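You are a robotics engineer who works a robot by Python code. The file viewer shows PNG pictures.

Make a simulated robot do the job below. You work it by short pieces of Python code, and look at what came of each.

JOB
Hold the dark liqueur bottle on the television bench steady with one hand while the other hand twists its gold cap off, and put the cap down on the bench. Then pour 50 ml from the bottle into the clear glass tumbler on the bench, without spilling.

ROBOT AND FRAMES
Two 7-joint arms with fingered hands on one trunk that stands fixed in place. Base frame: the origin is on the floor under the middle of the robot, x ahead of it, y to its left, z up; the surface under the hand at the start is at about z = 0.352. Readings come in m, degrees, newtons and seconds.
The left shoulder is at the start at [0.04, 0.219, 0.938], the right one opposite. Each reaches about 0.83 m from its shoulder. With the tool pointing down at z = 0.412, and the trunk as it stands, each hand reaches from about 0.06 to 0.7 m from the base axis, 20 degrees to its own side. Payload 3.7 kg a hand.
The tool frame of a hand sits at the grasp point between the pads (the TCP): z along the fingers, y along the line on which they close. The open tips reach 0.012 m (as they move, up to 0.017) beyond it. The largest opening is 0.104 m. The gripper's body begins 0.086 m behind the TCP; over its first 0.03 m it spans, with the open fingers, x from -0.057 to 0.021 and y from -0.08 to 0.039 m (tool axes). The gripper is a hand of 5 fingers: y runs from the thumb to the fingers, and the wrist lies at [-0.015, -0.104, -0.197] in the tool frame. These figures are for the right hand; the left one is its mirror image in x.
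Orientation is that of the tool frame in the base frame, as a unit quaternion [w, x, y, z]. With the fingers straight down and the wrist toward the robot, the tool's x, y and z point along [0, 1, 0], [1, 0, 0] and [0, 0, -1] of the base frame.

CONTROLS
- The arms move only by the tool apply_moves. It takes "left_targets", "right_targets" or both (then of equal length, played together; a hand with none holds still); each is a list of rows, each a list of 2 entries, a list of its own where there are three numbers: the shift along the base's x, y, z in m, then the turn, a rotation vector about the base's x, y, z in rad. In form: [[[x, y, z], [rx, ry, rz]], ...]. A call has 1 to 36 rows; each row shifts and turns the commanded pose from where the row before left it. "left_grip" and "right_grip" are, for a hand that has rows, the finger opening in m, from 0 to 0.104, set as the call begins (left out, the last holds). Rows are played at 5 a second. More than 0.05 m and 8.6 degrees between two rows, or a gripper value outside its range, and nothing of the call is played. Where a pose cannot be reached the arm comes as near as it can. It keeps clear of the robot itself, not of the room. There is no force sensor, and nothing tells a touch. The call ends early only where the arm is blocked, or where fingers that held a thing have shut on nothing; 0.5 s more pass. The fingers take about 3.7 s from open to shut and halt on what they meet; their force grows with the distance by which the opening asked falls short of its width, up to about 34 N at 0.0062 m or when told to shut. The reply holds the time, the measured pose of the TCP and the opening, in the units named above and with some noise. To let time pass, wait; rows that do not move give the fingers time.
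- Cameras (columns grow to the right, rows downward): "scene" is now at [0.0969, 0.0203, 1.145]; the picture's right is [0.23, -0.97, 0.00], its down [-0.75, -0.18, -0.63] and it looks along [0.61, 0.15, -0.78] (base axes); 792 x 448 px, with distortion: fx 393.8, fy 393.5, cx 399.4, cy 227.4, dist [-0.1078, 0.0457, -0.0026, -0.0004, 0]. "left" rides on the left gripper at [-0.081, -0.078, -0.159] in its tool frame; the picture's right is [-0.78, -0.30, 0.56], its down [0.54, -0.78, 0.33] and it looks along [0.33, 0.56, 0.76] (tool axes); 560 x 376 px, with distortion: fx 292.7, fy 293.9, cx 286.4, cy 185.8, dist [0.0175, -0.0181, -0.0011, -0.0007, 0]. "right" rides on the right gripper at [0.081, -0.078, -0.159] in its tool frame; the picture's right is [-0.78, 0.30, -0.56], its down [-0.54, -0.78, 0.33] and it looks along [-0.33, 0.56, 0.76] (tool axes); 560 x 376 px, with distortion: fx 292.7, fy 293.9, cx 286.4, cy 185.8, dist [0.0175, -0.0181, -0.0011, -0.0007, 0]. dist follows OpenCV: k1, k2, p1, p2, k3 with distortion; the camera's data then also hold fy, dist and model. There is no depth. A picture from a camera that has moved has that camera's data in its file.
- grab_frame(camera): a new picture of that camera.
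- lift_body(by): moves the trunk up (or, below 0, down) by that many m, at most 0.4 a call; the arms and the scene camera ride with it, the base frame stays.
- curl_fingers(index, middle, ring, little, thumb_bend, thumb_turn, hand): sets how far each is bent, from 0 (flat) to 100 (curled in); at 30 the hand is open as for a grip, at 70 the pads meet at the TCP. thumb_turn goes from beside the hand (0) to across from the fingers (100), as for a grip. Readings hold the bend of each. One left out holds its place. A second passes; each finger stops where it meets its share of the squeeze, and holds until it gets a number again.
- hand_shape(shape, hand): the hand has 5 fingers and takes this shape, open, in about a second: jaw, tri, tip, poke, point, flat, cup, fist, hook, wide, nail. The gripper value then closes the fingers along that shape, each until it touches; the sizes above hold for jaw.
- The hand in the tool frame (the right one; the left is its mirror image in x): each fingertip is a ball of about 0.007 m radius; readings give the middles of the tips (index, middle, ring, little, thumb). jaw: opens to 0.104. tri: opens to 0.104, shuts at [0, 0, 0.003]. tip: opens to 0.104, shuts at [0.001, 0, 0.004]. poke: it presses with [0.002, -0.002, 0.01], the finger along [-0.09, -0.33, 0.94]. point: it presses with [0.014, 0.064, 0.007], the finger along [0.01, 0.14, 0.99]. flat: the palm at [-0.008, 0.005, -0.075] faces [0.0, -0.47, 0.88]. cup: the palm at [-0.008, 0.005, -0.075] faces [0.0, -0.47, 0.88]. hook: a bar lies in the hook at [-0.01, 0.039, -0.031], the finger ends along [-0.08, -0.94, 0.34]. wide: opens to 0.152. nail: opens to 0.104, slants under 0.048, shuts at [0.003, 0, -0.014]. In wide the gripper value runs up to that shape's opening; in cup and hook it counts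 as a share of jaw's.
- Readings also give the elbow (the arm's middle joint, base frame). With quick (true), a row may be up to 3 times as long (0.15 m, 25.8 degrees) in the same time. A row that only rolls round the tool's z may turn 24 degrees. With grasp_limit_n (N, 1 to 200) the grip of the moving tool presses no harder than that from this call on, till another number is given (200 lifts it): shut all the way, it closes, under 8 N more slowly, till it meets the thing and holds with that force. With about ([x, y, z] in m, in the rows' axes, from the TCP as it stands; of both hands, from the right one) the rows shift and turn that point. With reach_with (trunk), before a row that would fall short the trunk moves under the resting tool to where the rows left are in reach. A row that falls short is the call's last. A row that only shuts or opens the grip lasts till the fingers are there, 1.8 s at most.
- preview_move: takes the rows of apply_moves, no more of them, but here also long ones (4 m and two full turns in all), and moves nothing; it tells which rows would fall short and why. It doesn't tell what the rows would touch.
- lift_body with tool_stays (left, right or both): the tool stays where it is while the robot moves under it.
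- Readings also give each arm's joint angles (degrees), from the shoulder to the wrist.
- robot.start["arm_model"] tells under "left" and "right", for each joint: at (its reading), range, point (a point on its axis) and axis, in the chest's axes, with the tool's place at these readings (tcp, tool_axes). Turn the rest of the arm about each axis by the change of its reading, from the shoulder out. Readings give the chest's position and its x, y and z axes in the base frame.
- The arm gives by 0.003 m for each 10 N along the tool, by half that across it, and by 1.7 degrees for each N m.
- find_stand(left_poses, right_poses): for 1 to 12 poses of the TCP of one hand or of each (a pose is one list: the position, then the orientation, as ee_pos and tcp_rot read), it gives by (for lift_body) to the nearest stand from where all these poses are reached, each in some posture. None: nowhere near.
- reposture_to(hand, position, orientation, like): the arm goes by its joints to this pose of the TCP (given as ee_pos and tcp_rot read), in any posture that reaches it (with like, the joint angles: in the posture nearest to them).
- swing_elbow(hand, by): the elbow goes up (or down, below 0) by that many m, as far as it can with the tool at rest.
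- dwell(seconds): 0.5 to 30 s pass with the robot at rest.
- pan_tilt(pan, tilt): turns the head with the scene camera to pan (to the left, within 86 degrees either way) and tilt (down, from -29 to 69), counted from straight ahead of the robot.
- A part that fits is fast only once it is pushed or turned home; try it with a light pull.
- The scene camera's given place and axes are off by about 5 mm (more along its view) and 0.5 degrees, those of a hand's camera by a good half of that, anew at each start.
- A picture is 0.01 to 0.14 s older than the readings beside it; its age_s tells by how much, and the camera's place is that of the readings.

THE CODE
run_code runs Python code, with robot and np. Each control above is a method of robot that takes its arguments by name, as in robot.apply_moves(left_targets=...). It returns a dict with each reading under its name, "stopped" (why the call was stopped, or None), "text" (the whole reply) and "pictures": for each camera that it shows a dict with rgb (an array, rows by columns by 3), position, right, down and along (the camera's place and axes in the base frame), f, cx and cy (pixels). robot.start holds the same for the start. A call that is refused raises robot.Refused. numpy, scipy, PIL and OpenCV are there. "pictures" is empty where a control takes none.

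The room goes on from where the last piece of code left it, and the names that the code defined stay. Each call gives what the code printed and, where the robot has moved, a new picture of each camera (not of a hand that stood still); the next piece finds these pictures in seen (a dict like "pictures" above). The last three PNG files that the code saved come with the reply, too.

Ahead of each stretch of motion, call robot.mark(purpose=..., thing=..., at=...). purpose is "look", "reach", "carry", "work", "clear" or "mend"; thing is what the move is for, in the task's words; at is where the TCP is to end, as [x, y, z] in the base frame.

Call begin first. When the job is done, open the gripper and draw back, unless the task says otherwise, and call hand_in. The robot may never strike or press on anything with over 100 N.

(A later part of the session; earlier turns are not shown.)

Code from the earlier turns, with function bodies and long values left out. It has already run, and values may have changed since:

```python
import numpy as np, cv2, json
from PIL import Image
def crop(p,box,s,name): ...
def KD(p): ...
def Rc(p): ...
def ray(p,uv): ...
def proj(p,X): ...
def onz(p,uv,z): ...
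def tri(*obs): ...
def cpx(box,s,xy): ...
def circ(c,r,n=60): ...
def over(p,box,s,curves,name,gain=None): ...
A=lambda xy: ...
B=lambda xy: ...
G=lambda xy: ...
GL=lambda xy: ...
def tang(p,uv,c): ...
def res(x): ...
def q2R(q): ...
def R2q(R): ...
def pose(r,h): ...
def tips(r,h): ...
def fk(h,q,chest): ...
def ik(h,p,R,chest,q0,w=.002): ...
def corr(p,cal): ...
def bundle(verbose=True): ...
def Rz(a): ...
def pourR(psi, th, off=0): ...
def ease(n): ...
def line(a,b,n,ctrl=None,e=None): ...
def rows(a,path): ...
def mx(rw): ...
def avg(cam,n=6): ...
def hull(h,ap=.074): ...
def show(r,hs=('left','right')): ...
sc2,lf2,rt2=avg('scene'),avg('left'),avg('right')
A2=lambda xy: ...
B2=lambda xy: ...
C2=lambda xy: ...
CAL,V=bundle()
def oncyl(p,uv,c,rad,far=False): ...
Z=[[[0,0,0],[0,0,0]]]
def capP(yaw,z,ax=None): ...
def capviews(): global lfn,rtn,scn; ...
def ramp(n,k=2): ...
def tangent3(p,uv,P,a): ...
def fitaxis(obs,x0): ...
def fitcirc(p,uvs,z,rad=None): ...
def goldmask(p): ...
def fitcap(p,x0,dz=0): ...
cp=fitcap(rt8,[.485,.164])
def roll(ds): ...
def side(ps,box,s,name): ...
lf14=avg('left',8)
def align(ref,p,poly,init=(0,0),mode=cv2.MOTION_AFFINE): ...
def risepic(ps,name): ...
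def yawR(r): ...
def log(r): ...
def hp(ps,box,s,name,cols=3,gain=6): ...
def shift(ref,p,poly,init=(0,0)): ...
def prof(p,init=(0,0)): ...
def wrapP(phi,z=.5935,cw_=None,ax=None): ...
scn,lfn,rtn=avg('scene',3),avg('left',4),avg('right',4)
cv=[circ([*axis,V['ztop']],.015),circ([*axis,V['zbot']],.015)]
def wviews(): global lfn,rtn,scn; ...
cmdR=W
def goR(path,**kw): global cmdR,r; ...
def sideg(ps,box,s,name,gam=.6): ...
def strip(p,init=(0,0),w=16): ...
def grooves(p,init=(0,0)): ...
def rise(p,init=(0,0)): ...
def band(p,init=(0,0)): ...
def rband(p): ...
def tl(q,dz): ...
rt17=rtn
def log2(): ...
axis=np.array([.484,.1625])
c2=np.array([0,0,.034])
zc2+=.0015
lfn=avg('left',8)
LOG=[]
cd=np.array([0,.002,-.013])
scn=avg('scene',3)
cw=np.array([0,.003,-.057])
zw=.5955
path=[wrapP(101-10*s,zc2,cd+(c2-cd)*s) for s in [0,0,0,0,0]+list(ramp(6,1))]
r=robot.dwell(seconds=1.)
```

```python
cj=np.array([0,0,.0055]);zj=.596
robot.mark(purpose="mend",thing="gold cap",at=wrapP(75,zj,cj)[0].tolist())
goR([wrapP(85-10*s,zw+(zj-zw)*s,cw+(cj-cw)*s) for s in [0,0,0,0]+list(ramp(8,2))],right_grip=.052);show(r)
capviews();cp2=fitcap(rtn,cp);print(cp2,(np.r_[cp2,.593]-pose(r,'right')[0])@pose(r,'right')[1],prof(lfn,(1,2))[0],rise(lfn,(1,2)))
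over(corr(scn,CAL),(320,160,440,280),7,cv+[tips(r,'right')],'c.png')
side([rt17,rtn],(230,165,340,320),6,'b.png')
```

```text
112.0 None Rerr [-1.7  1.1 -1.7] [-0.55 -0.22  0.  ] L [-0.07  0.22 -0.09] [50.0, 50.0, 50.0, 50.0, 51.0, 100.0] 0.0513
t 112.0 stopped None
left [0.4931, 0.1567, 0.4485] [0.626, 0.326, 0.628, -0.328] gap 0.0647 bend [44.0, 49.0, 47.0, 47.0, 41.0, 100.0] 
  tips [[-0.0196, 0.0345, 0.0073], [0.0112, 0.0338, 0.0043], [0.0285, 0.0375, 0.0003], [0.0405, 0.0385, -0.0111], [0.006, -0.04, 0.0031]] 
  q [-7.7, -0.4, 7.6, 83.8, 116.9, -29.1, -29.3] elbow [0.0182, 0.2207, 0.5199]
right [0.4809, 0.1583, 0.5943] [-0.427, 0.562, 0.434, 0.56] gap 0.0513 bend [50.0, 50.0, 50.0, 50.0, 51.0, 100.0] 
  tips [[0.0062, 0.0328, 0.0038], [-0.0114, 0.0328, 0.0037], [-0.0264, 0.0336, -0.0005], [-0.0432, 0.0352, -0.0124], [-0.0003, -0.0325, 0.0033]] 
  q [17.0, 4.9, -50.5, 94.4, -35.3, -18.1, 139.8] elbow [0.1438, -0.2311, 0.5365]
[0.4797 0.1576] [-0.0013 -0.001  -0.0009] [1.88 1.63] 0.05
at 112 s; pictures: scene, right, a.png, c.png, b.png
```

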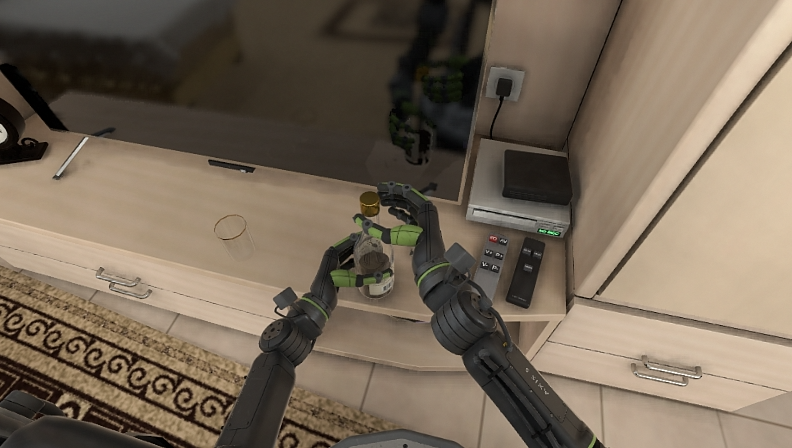

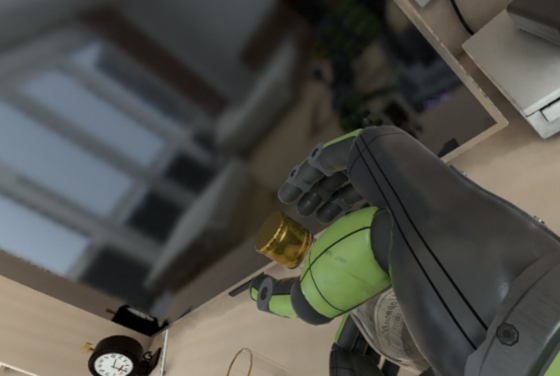

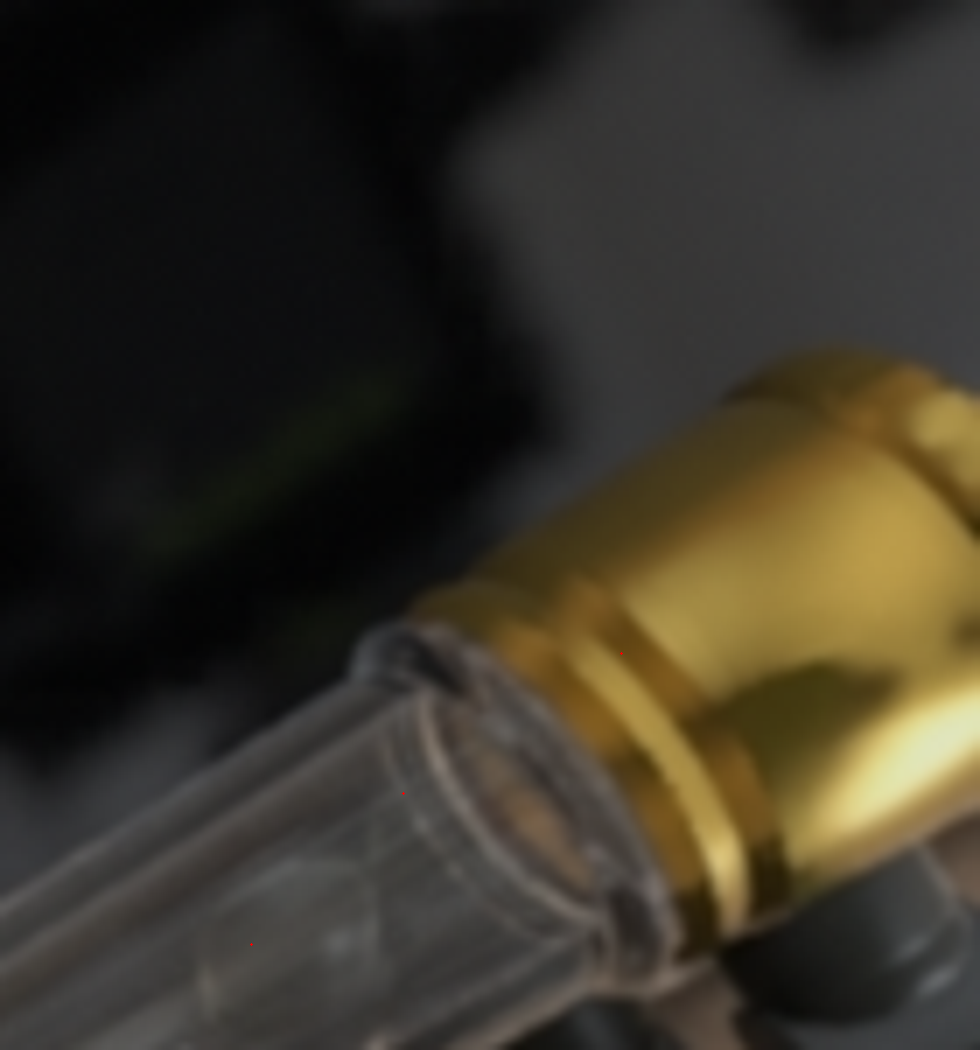

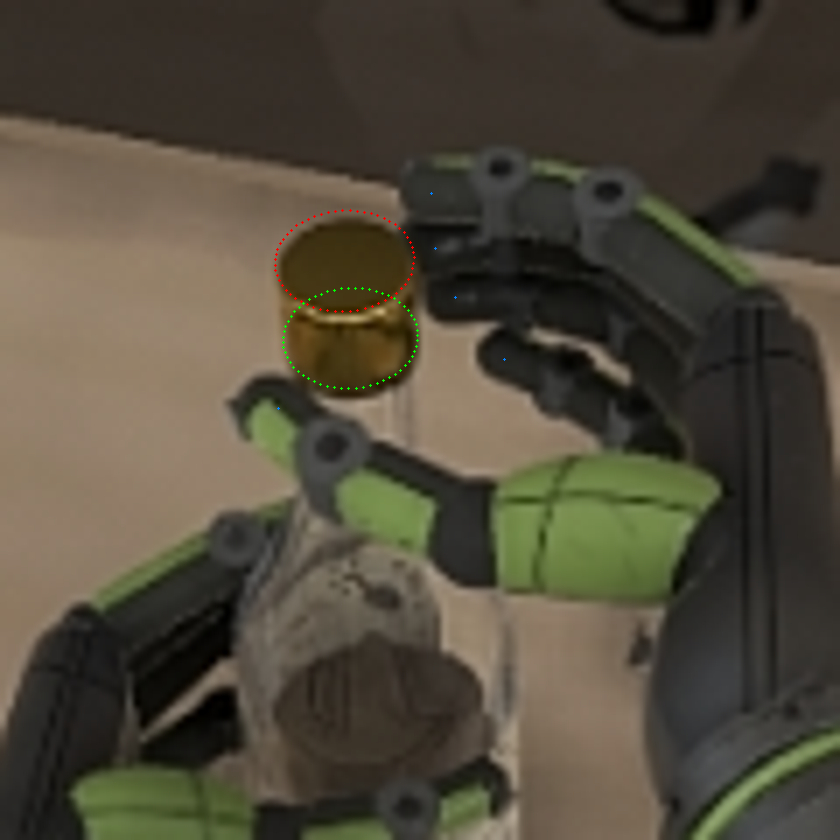

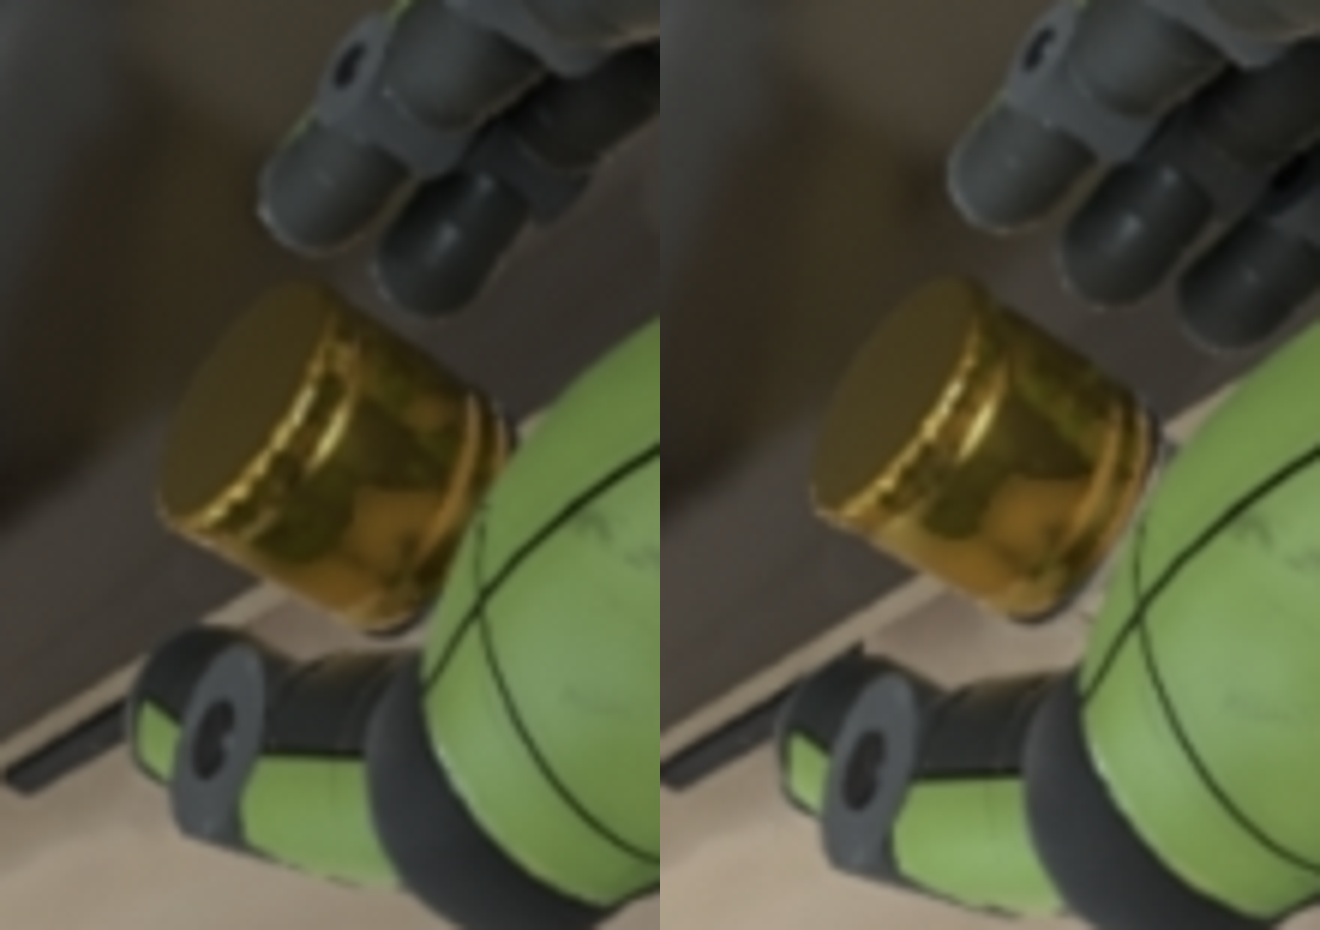

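```python
robot.mark(purpose="work",thing="gold cap",at=wrapP(135,zj,cj)[0].tolist());LOG=[]
cj=np.array([0,-.0005,.0045])
goR([wrapP(75,zj,cj)]*10,right_grip=.008);log2()
for k in range(5):
    if r['right_finger_gap']<.016: break
    goR([wrapP(75+4.5*k+a,zj,cj) for a in(2.25,4.5)]);log2()
side([l[1] for l in LOG],(240,175,330,300),3,'a.png')
sideg([l[2] for l in LOG],(480,35,560,150),4,'b.png')
scn=avg('scene',3);over(corr(scn,CAL),(320,160,440,280),7,cv+[tips(r,'right')],'c.png')
print([round(rise(l[2],(2,2)),2) for l in LOG]);show(r)
```

```text
114.0 None Rerr [-2.   1.1  0.2] [-0.74 -0.77  0.  ] L [-0.03  0.11 -0.2 ] [60.0, 60.0, 63.0, 66.0, 61.0, 100.0] 0.0189
   cap yz [-1.   3.1] [[3.0, 20.5, 3.9], [-12.0, 19.6, 4.4], [-0.3, -18.1, 3.9]]
115.0 None Rerr [-1.2  2.1 -1.3] [-0.59 -0.81 -0.46] L [-0.18  0.18  0.38] [61.0, 61.0, 64.0, 66.0, 60.0, 100.0] 0.0187
   cap yz [-1.5 -0.1] [[2.9, 19.3, 4.9], [-10.7, 18.7, 4.5], [-0.2, -20.5, 2.7]]
115.9 None Rerr [-1.5  2.1 -1.1] [-0.61 -0.77 -0.42] L [-0.07  0.22  0.28] [61.0, 61.0, 64.0, 66.0, 61.0, 100.0] 0.0181
   cap yz [-2.6  1.4] [[2.9, 19.3, 4.9], [-10.7, 18.7, 4.5], [-0.2, -20.5, 2.7]]
116.8 None Rerr [ 0.1  0.5 -0.7] [-0.18 -0.97 -0.05] L [-0.11  0.15  0.09] [61.0, 61.0, 65.0, 66.0, 62.0, 100.0] 0.0181
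   cap yz [-4.   3.6] [[2.9, 19.3, 4.9], [-10.7, 18.7, 4.5], [-1.8, -19.1, 2.3]]
117.7 None Rerr [0.7 0.2 0.2] [-0.27 -0.64 -0.19] L [ 0.07 -0.04  0.2 ] [61.0, 61.0, 65.0, 66.0, 62.0, 100.0] 0.018
   cap yz [-2.3  5. ] [[3.3, 18.4, 4.2], [-10.7, 18.7, 4.5], [-1.8, -19.1, 2.3]]
118.6 None Rerr [ 2.  -1.5 -3. ] [-0.05 -0.18 -0.1 ] L [-0.18  0.    0.09] [70.0, 71.0, 70.0, 67.0, 68.0, 100.0] 0.0129
   cap yz [-7.2 18.9] [[3.6, 9.2, 1.9], [-9.6, 8.7, 0.8], [-0.1, 3.5, -4.7]]
[np.float64(0.1), np.float64(0.1), np.float64(0.25), np.float64(0.3), np.float64(0.25), np.float64(0.1)]
t 118.6 stopped None
left [0.4908, 0.1584, 0.45] [0.628, 0.325, 0.627, -0.327] gap 0.0639 bend [44.0, 49.0, 47.0, 46.0, 42.0, 100.0] 
  tips [[-0.0246, 0.0332, 0.0052], [0.011, 0.0352, 0.0047], [0.029, 0.0379, -0.0003], [0.0416, 0.039, -0.0114], [0.0063, -0.0396, 0.0036]] 
  q [-7.9, -0.4, 7.9, 84.0, 117.1, -29.3, -29.4] elbow [0.0187, 0.219, 0.518]
right [0.4871, 0.1566, 0.593] [-0.53, 0.466, 0.532, 0.467] gap 0.0129 bend [70.0, 71.0, 70.0, 67.0, 68.0, 100.0] 
  tips [[0.0036, 0.0092, 0.0019], [-0.0096, 0.0087, 0.0008], [-0.0274, 0.0082, -0.0019], [-0.0424, 0.0128, -0.0117], [-0.0001, 0.0035, -0.0047]] 
  q [38.4, 16.3, -66.1, 83.4, -15.5, 3.8, 146.4] elbow [0.2404, -0.2885, 0.5947]
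at 119 s; pictures: scene, right, a.png, b.png, c.png
```

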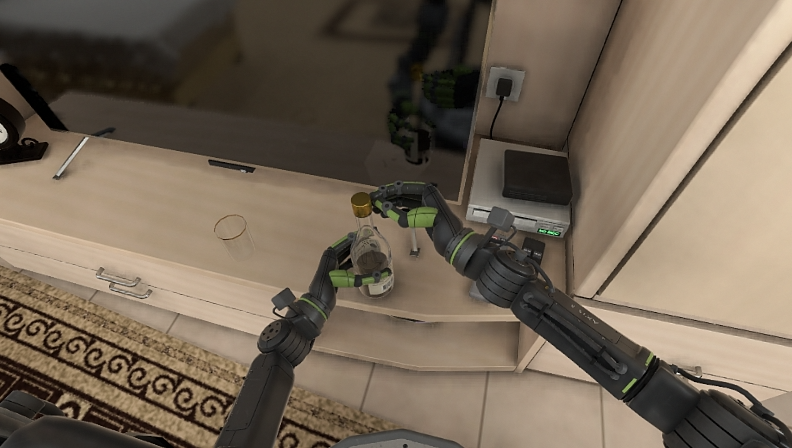

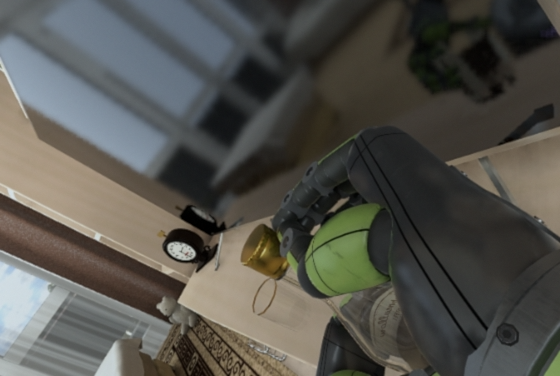

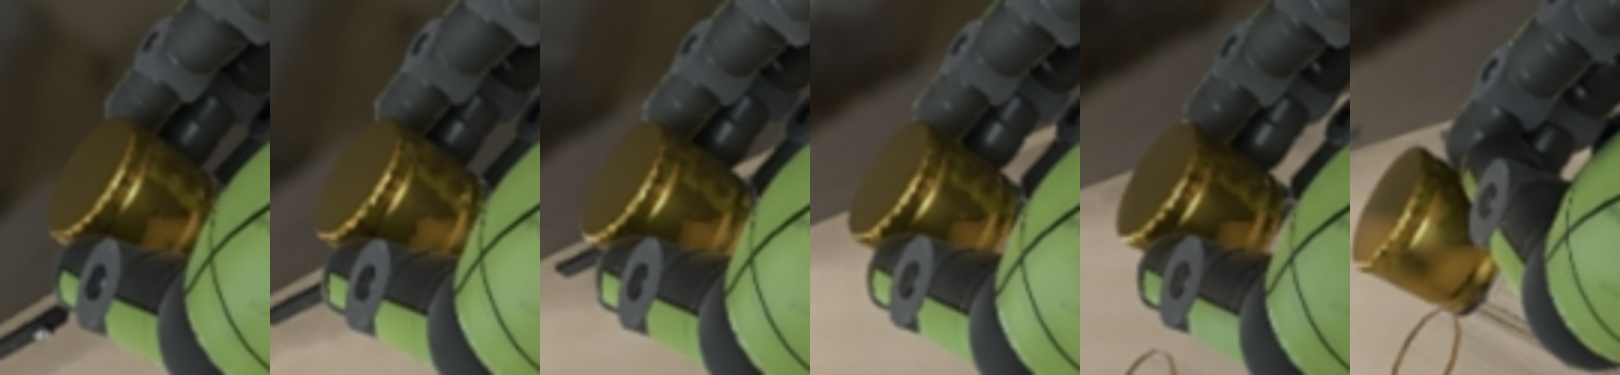

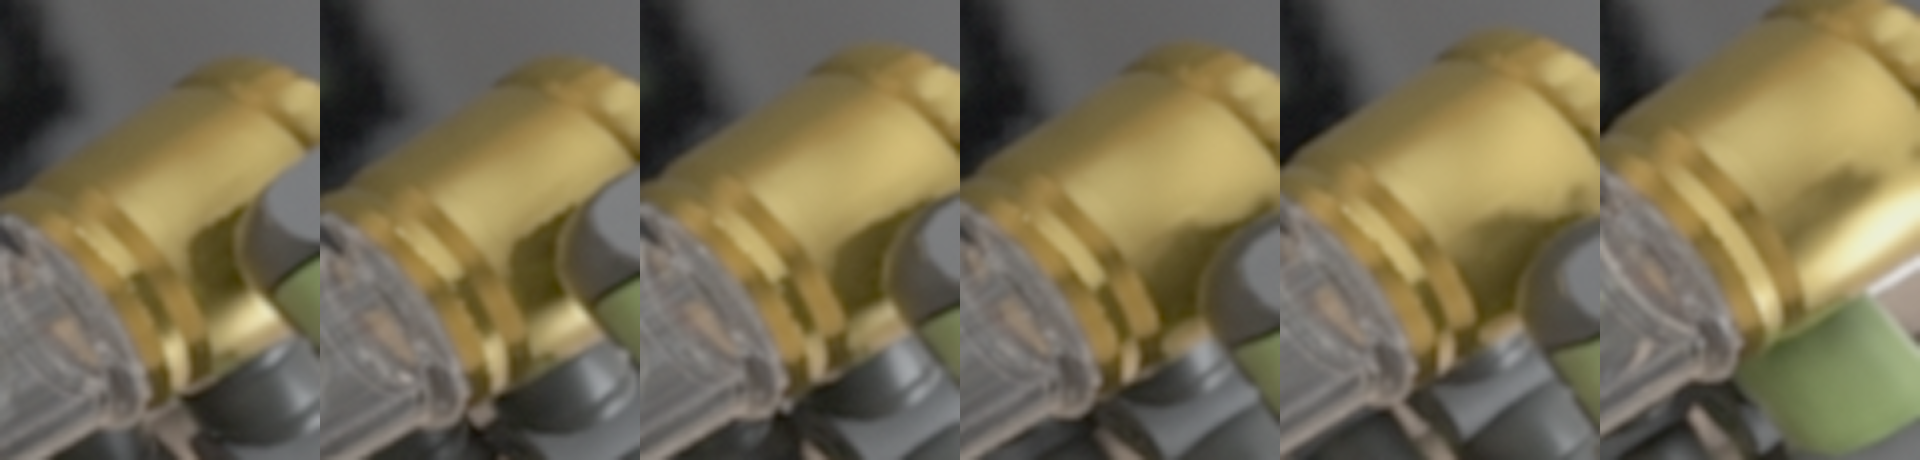

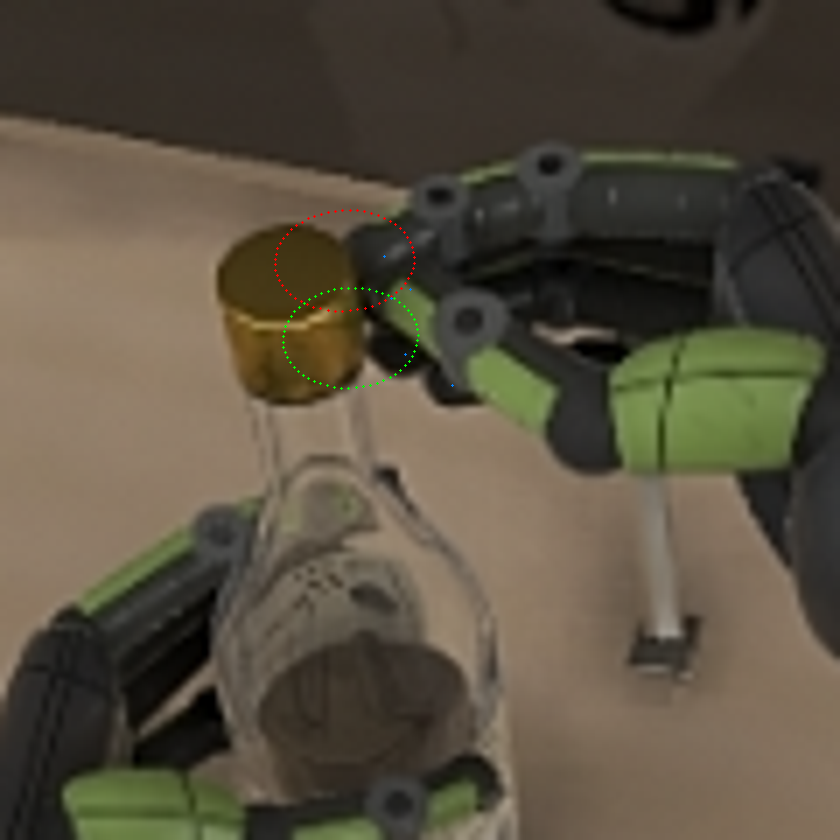

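```python
inits=[(2,2),(2,2),(0,0),(0,-1),(-1,-4),(-3,-13)]
im=np.vstack([band(lf14)]+[band(l[2],i) for l,i in zip(LOG,inits)]);Image.fromarray(im).save('a.png')
hp([l[2] for l in LOG],(510,28,560,88),9,'b.png',cols=3,gain=8)
```

```text
at 119 s; pictures: a.png, b.png
```

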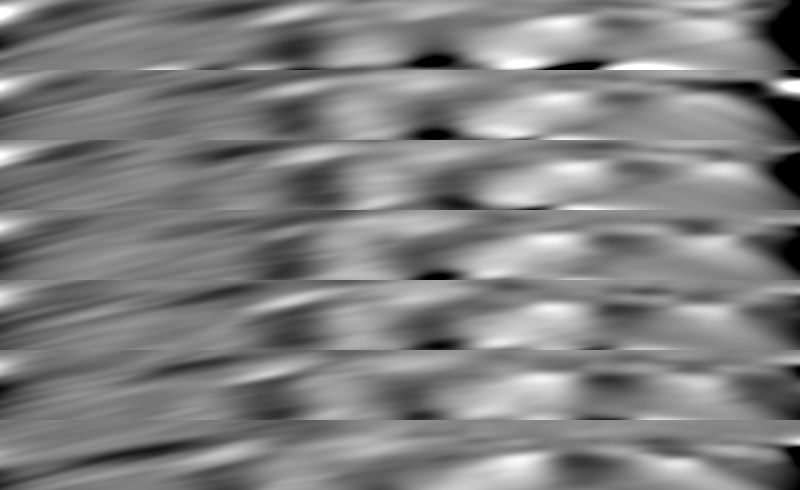

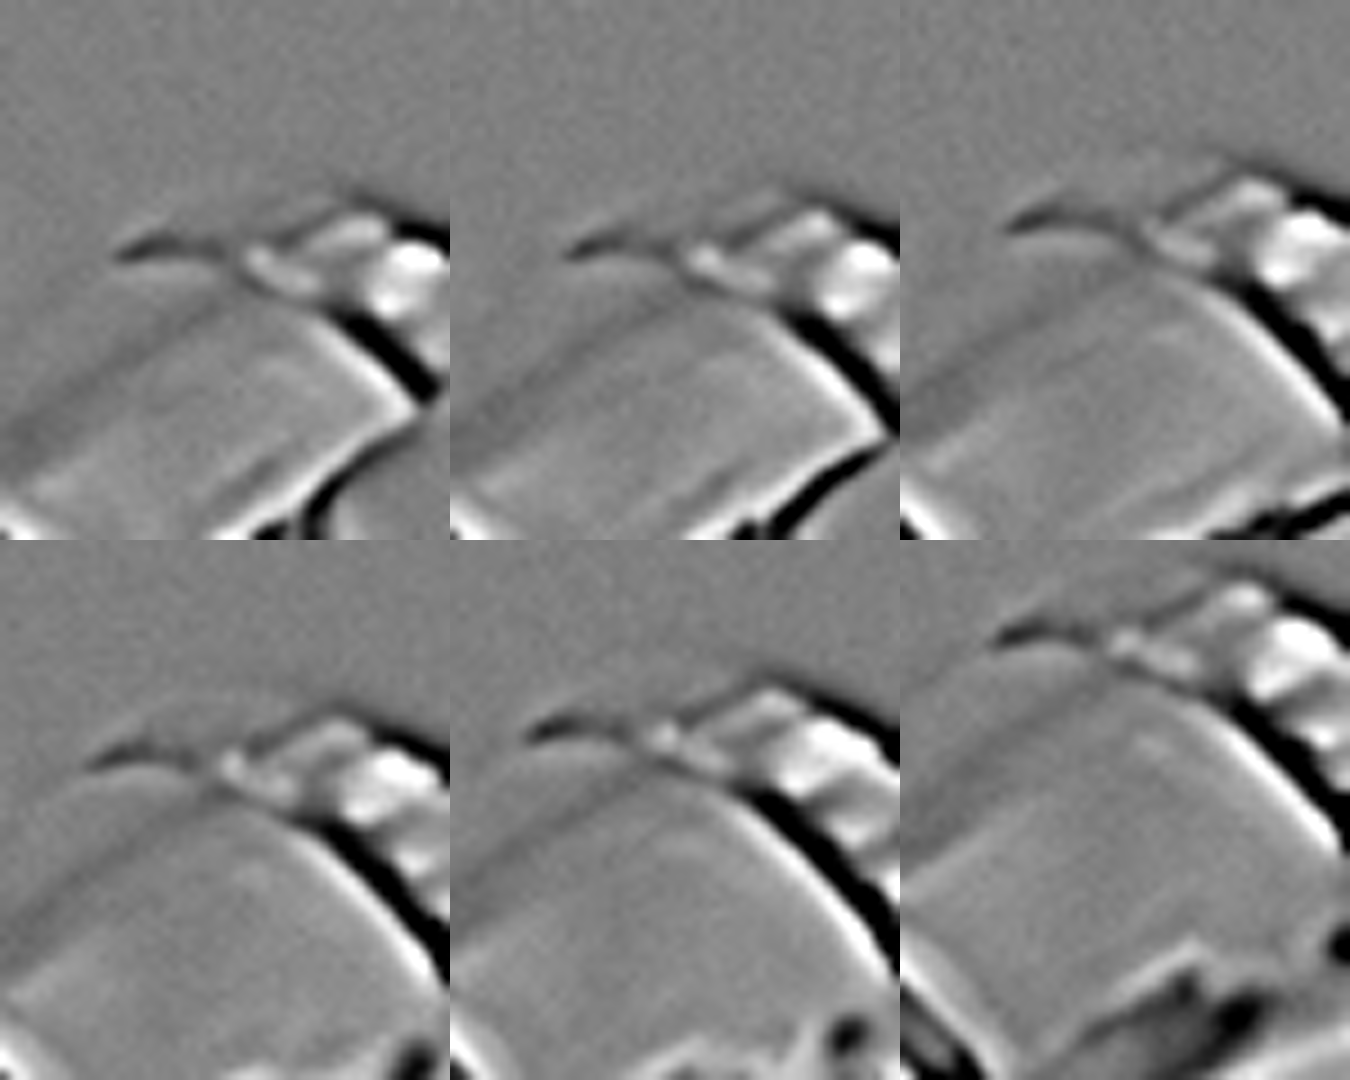

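```python
dn=np.array([0,-.853,.522]);dn/=np.linalg.norm(dn);fw=np.array([0,dn[2],-dn[1]])
ctop=np.array([-.018,.0085,-.0644])
def palmP(a,h,ct_=None):
    f_=np.array([np.cos(np.radians(a)),np.sin(np.radians(a)),0]);Wd=np.c_[np.cross(f_,[0,0,-1]),f_,[0,0,-1]];R=Wd@np.c_[[1,0,0],fw,dn].T
    return (np.r_[axis,.604+h]-R@(ctop if ct_ is None else ct_),R)
robot.mark(purpose="mend",thing="gold cap",at=palmP(40,0)[0].tolist())
goR([wrapP(97.5,zj+.006*s,cj+np.array([0,0,.03])*s) for s in ramp(5,1)])
r=robot.curl_fingers(index=25,middle=25,ring=25,little=25,thumb_bend=20,thumb_turn=0,hand='right');show(r)
r=robot.curl_fingers(index=36,hand='left')
r=robot.curl_fingers(index=50,hand='left');show(r)
tgt=palmP(40,.016)
path=line(cmdR,tgt,15,ctrl=(cmdR[0]+np.array([0,0,.03])),e=ramp(15,2))
hp_=np.vstack([r['right_fingertips'],[[x,y,z] for x in(-.05,-.02,.015) for y,z in((.045,-.035),(.02,-.07),(-.01,-.085),(-.04,-.10))]])
for p,R in path[1::2]:
    Wp=p+hp_@R.T;dr=np.maximum(np.linalg.norm(Wp[:,:2]-axis,axis=1)-.015,0);dz=np.maximum(Wp[:,2]-.605,0);dd=np.hypot(dr,dz);print(dd.min().round(3),dd.argmin(),end='; ')
print(mx(rows(cmdR,path)));print(robot.preview_move(right_targets=rows(cmdR,path+[palmP(a,0) for a in range(40,101,8)]))['text'])
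wviews()
```

```text
119.4 stopped in row 1 (right hand): the held thing left the tool; the commanded pose is now the measured one Rerr [ -2.   26.3 -10.1] [-0.22 -0.13 -0.28] L [-0.15 -0.29 -0.09] [70.0, 68.0, 68.0, 67.0, 75.0, 100.0] 0.009
t 120.7 stopped None
left [0.4927, 0.1575, 0.45] [0.626, 0.327, 0.627, -0.327] gap 0.0639 bend [45.0, 49.0, 47.0, 47.0, 42.0, 100.0] 
  tips [[-0.0256, 0.0323, 0.0052], [0.0108, 0.0346, 0.0039], [0.0289, 0.0375, 0.0003], [0.0424, 0.039, -0.0111], [0.0076, -0.0393, 0.0035]] 
  q [-7.9, -0.1, 7.7, 84.2, 116.8, -29.0, -29.0] elbow [0.0137, 0.2223, 0.5196]
right [0.4858, 0.1577, 0.5941] [-0.53, 0.467, 0.532, 0.467] gap 0.1242 bend [27.0, 25.0, 25.0, 31.0, 27.0, 63.0] 
  tips [[0.0057, 0.0616, 0.0019], [-0.011, 0.067, 0.0029], [-0.0281, 0.0658, -0.0025], [-0.0434, 0.0574, -0.0198], [0.054, -0.0665, -0.0147]] 
  q [38.6, 16.4, -66.3, 83.5, -15.4, 3.8, 146.5] elbow [0.2392, -0.2908, 0.6019]
t 123.1 stopped None
left [0.4929, 0.1577, 0.45] [0.627, 0.328, 0.627, -0.326] gap 0.0596 bend [46.0, 48.0, 47.0, 46.0, 43.0, 100.0] 
  tips [[-0.0054, 0.037, 0.0032], [0.0103, 0.0361, 0.0037], [0.0276, 0.0366, 0.0], [0.0416, 0.0399, -0.0117], [0.0049, -0.0353, 0.0036]] 
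  q [-7.9, -0.2, 7.8, 84.1, 116.9, -29.3, -29.4] elbow [0.0137, 0.2223, 0.5196]
right [0.4858, 0.1576, 0.594] [-0.53, 0.467, 0.532, 0.467] gap 0.1503 bend [27.0, 25.0, 25.0, 25.0, 23.0, 3.0] 
  tips [[0.0059, 0.0622, 0.0013], [-0.0103, 0.0679, 0.003], [-0.0281, 0.0658, -0.0025], [-0.0457, 0.0602, -0.0224], [0.1082, -0.0364, -0.0833]] 
  q [38.6, 16.4, -66.3, 83.5, -15.4, 3.8, 146.5] elbow [0.2392, -0.2908, 0.6019]
0.057 0; 0.06 0; 0.062 0; 0.063 0; 0.056 9; 0.042 10; 0.02 11; (np.float64(0.01315764012812861), np.float64(7.146791529008927))
every row is in reach
right fingertips at the last pose, as now bent (base frame): [[0.449, 0.272, 0.606], [0.465, 0.278, 0.611], [0.483, 0.274, 0.612], [0.502, 0.256, 0.618], [0.36, 0.138, 0.567]]
at 123 s; pictures: scene, right, left, a.png, b.png, c.png
```

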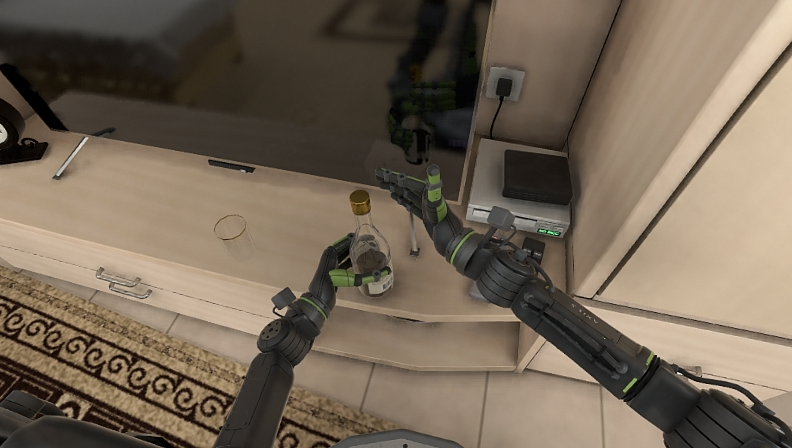

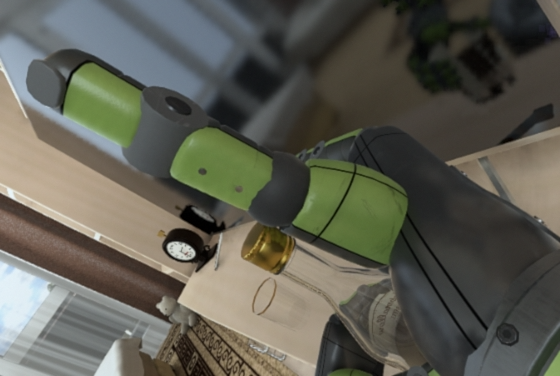

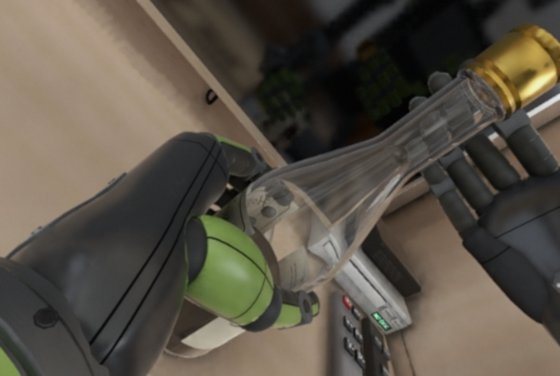

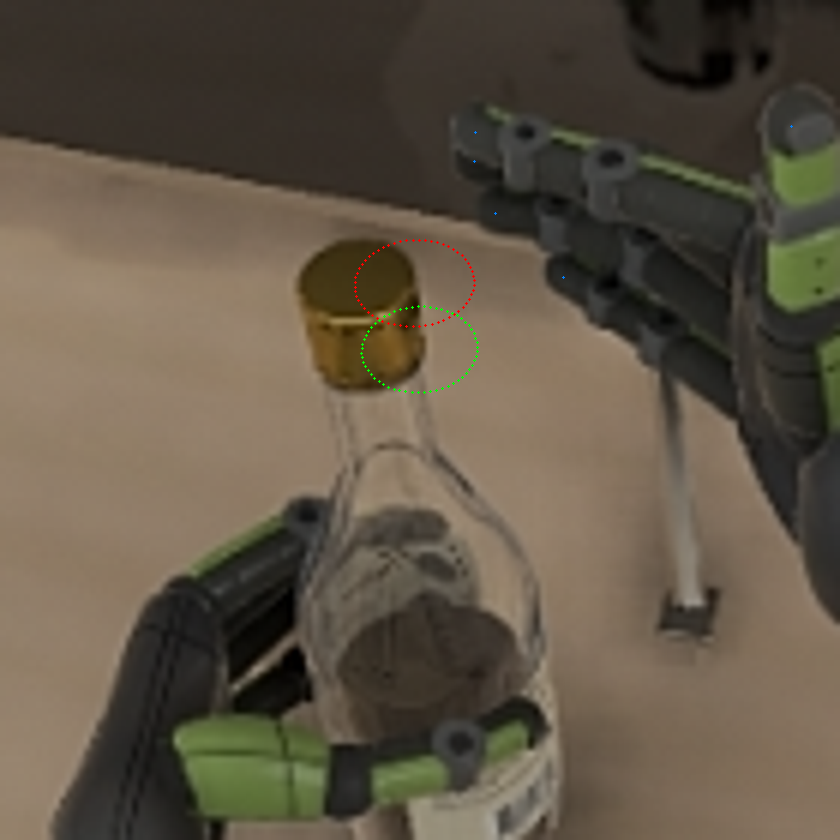

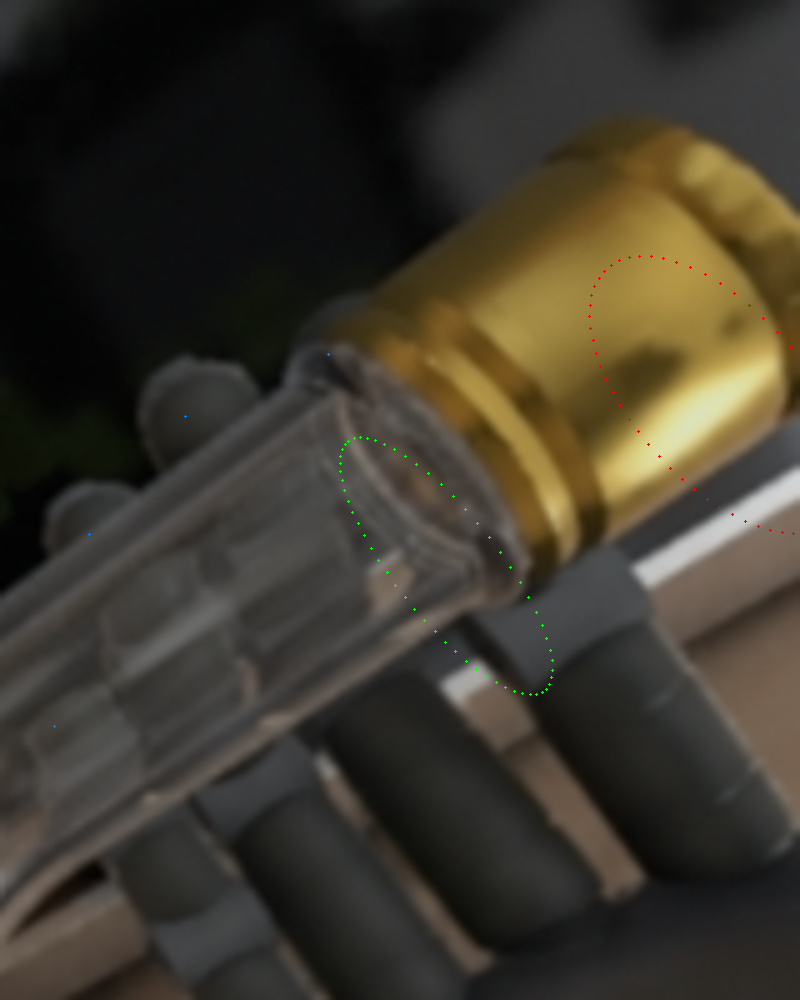

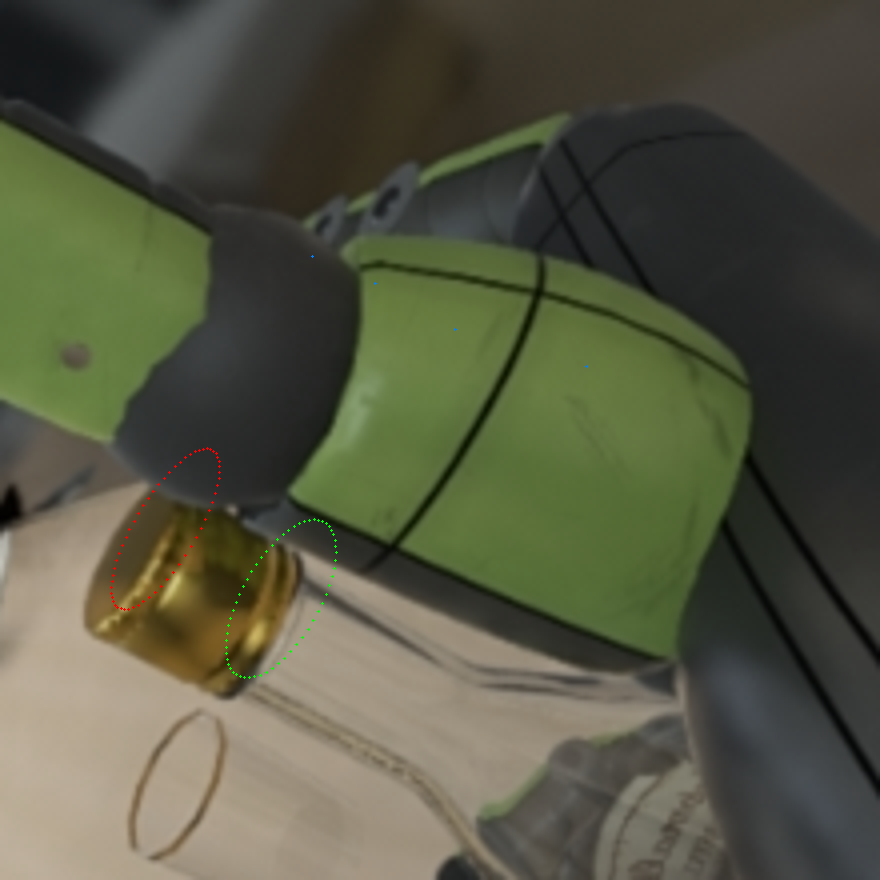

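```python
robot.mark(purpose="mend",thing="dark liqueur bottle",at=list(r['left_ee_pos']))
r=robot.apply_moves(left_targets=Z,left_grip=.078);show(r,['left'])
r=robot.apply_moves(left_targets=Z*6,left_grip=.04,grasp_limit_n=18);show(r,['left'])
sc19,lf19,rt19=avg('scene'),avg('left'),avg('right');r19=r
cv=[circ([*axis,V['ztop']],.015),circ([*axis,V['zbot']],.015),circ([*axis,.357],V['rbody']),circ([*axis,.468],V['rbody'])]
over(corr(sc19,CAL),(300,170,420,310),7,cv,'a.png');over(corr(lf19,CAL),(140,0,560,376),3,cv,'b.png')
print(prof(lf19)[0],fitcap(rt19,axis),fitcap(rt17,axis),fitcap(sc19,axis),fitcap(sc2,axis))
```

```text
t 124.3 stopped None
left [0.4929, 0.1587, 0.4488] [0.628, 0.327, 0.626, -0.328] gap 0.083 bend [40.0, 40.0, 40.0, 40.0, 37.0, 99.0] 
  tips [[-0.0065, 0.0459, 0.0042], [0.0113, 0.0457, 0.004], [0.0281, 0.0469, -0.0002], [0.0433, 0.0473, -0.0143], [-0.0002, -0.0472, 0.0039]] 
  q [-7.9, -0.3, 7.9, 83.9, 117.1, -29.5, -29.4] elbow [0.017, 0.2191, 0.5215]
t 126.3 stopped None
left [0.493, 0.1583, 0.4489] [0.628, 0.327, 0.626, -0.327] gap 0.0575 bend [49.0, 49.0, 48.0, 48.0, 47.0, 99.0] 
  tips [[-0.0065, 0.0338, 0.0042], [0.0118, 0.035, 0.0038], [0.0279, 0.0355, -0.0002], [0.0432, 0.038, -0.0122], [0.0003, -0.0405, 0.0027]] 
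  q [-7.8, -0.4, 8.0, 83.9, 117.1, -29.6, -29.6] elbow [0.017, 0.2191, 0.5215]
[-2.49  0.21] [0.4832 0.1611] [0.4812 0.1594] [0.6963 0.76  ] [0.6864 0.7645]
at 126 s; pictures: scene, a.png, b.png
```

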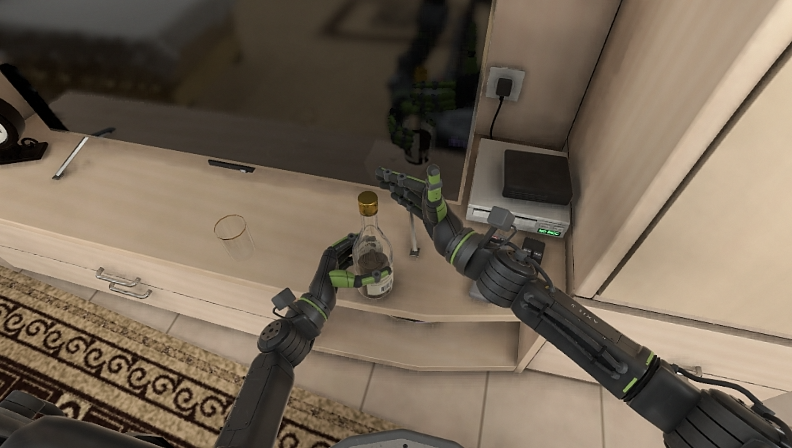

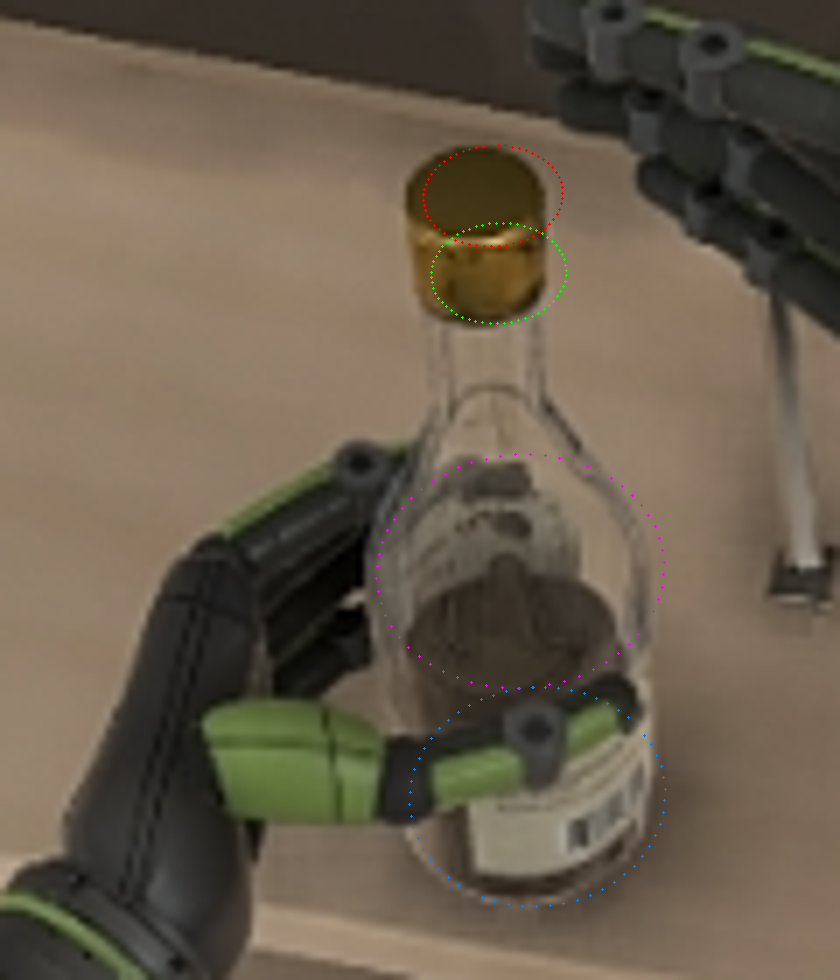

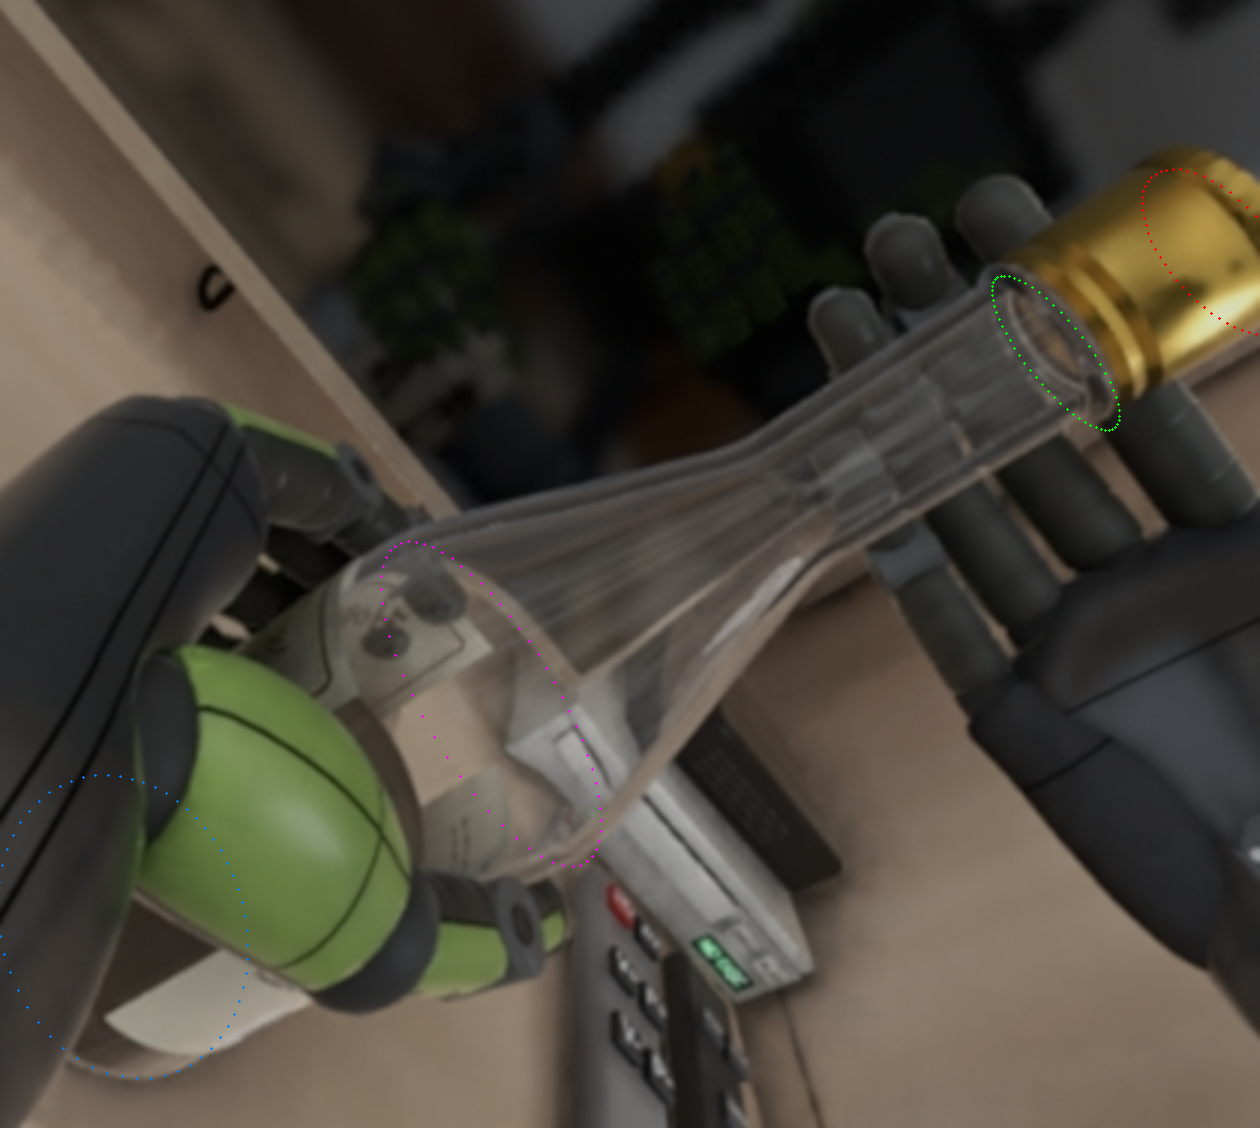

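```python
axis=np.array([.485,.166]);cmdR=pose(r,'right')
cv=[circ([*axis,V['ztop']],.015),circ([*axis,V['zbot']],.015)]
tgt=palmP(65,.012)
path=line(cmdR,tgt,14,ctrl=(cmdR[0]+np.array([0,0.01,.015])),e=ramp(14,2))
ds=[]
for p,R in path:
    Wp=p+hp_@R.T;dr=np.maximum(np.linalg.norm(Wp[:,:2]-axis,axis=1)-.015,0);dz=np.maximum(Wp[:,2]-.605,0);dd=np.hypot(dr,dz);ds.append(dd.min().round(3))
print(ds,mx(rows(cmdR,path)));pv=robot.preview_move(right_targets=rows(cmdR,path+[palmP(a,-.01) for a in range(65,106,8)]))['text'];print(pv)
if pv.startswith('every') and min(ds)>.012:
    robot.mark(purpose="reach",thing="gold cap",at=palmP(65,0)[0].tolist())
    goR(path,grasp_limit_n=200)
    r=robot.curl_fingers(index=76,middle=76,ring=76,little=76,hand='right');show(r)
wviews()
```

```text
[np.float64(0.047), np.float64(0.046), np.float64(0.045), np.float64(0.044), np.float64(0.044), np.float64(0.042), np.float64(0.04), np.float64(0.039), np.float64(0.037), np.float64(0.033), np.float64(0.029), np.float64(0.023), np.float64(0.017), np.float64(0.014)] (np.float64(0.009045321663887702), np.float64(7.487348780226605))
every row is in reach
right fingertips at the last pose, as now bent (base frame): [[0.441, 0.24, 0.605], [0.456, 0.249, 0.609], [0.474, 0.248, 0.61], [0.495, 0.233, 0.616], [0.374, 0.094, 0.566]]
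129.6 None Rerr [ 0.1  0.5 -2. ] [-0.17 -0.07 -0.09] L [-0.15 -0.29 -0.09] [26.0, 25.0, 25.0, 25.0, 23.0, 3.0] 0.1505
t 130.8 stopped None
left [0.4929, 0.1584, 0.449] [0.629, 0.327, 0.625, -0.327] gap 0.0575 bend [49.0, 49.0, 48.0, 48.0, 47.0, 100.0] 
  tips [[-0.0065, 0.0338, 0.0042], [0.0118, 0.035, 0.0038], [0.0279, 0.0355, -0.0002], [0.0432, 0.038, -0.0122], [0.0003, -0.0405, 0.0027]] 
  q [-7.8, -0.4, 8.0, 83.8, 117.1, -29.6, -29.6] elbow [0.0154, 0.2195, 0.5193]
right [0.4901, 0.22, 0.5735] [0.106, 0.189, 0.852, 0.477] gap 0.1297 bend [60.0, 72.0, 72.0, 62.0, 23.0, 3.0] 
  tips [[0.0073, 0.0131, 0.0071], [-0.0095, 0.007, -0.0013], [-0.0279, 0.0038, -0.0053], [-0.0411, 0.0156, -0.0086], [0.1082, -0.0364, -0.0833]] 
  q [32.2, 1.7, -53.7, 76.6, -61.6, 13.7, 89.4] elbow [0.222, -0.2095, 0.5765]
at 131 s; pictures: scene, right, a.png, b.png, c.png
```

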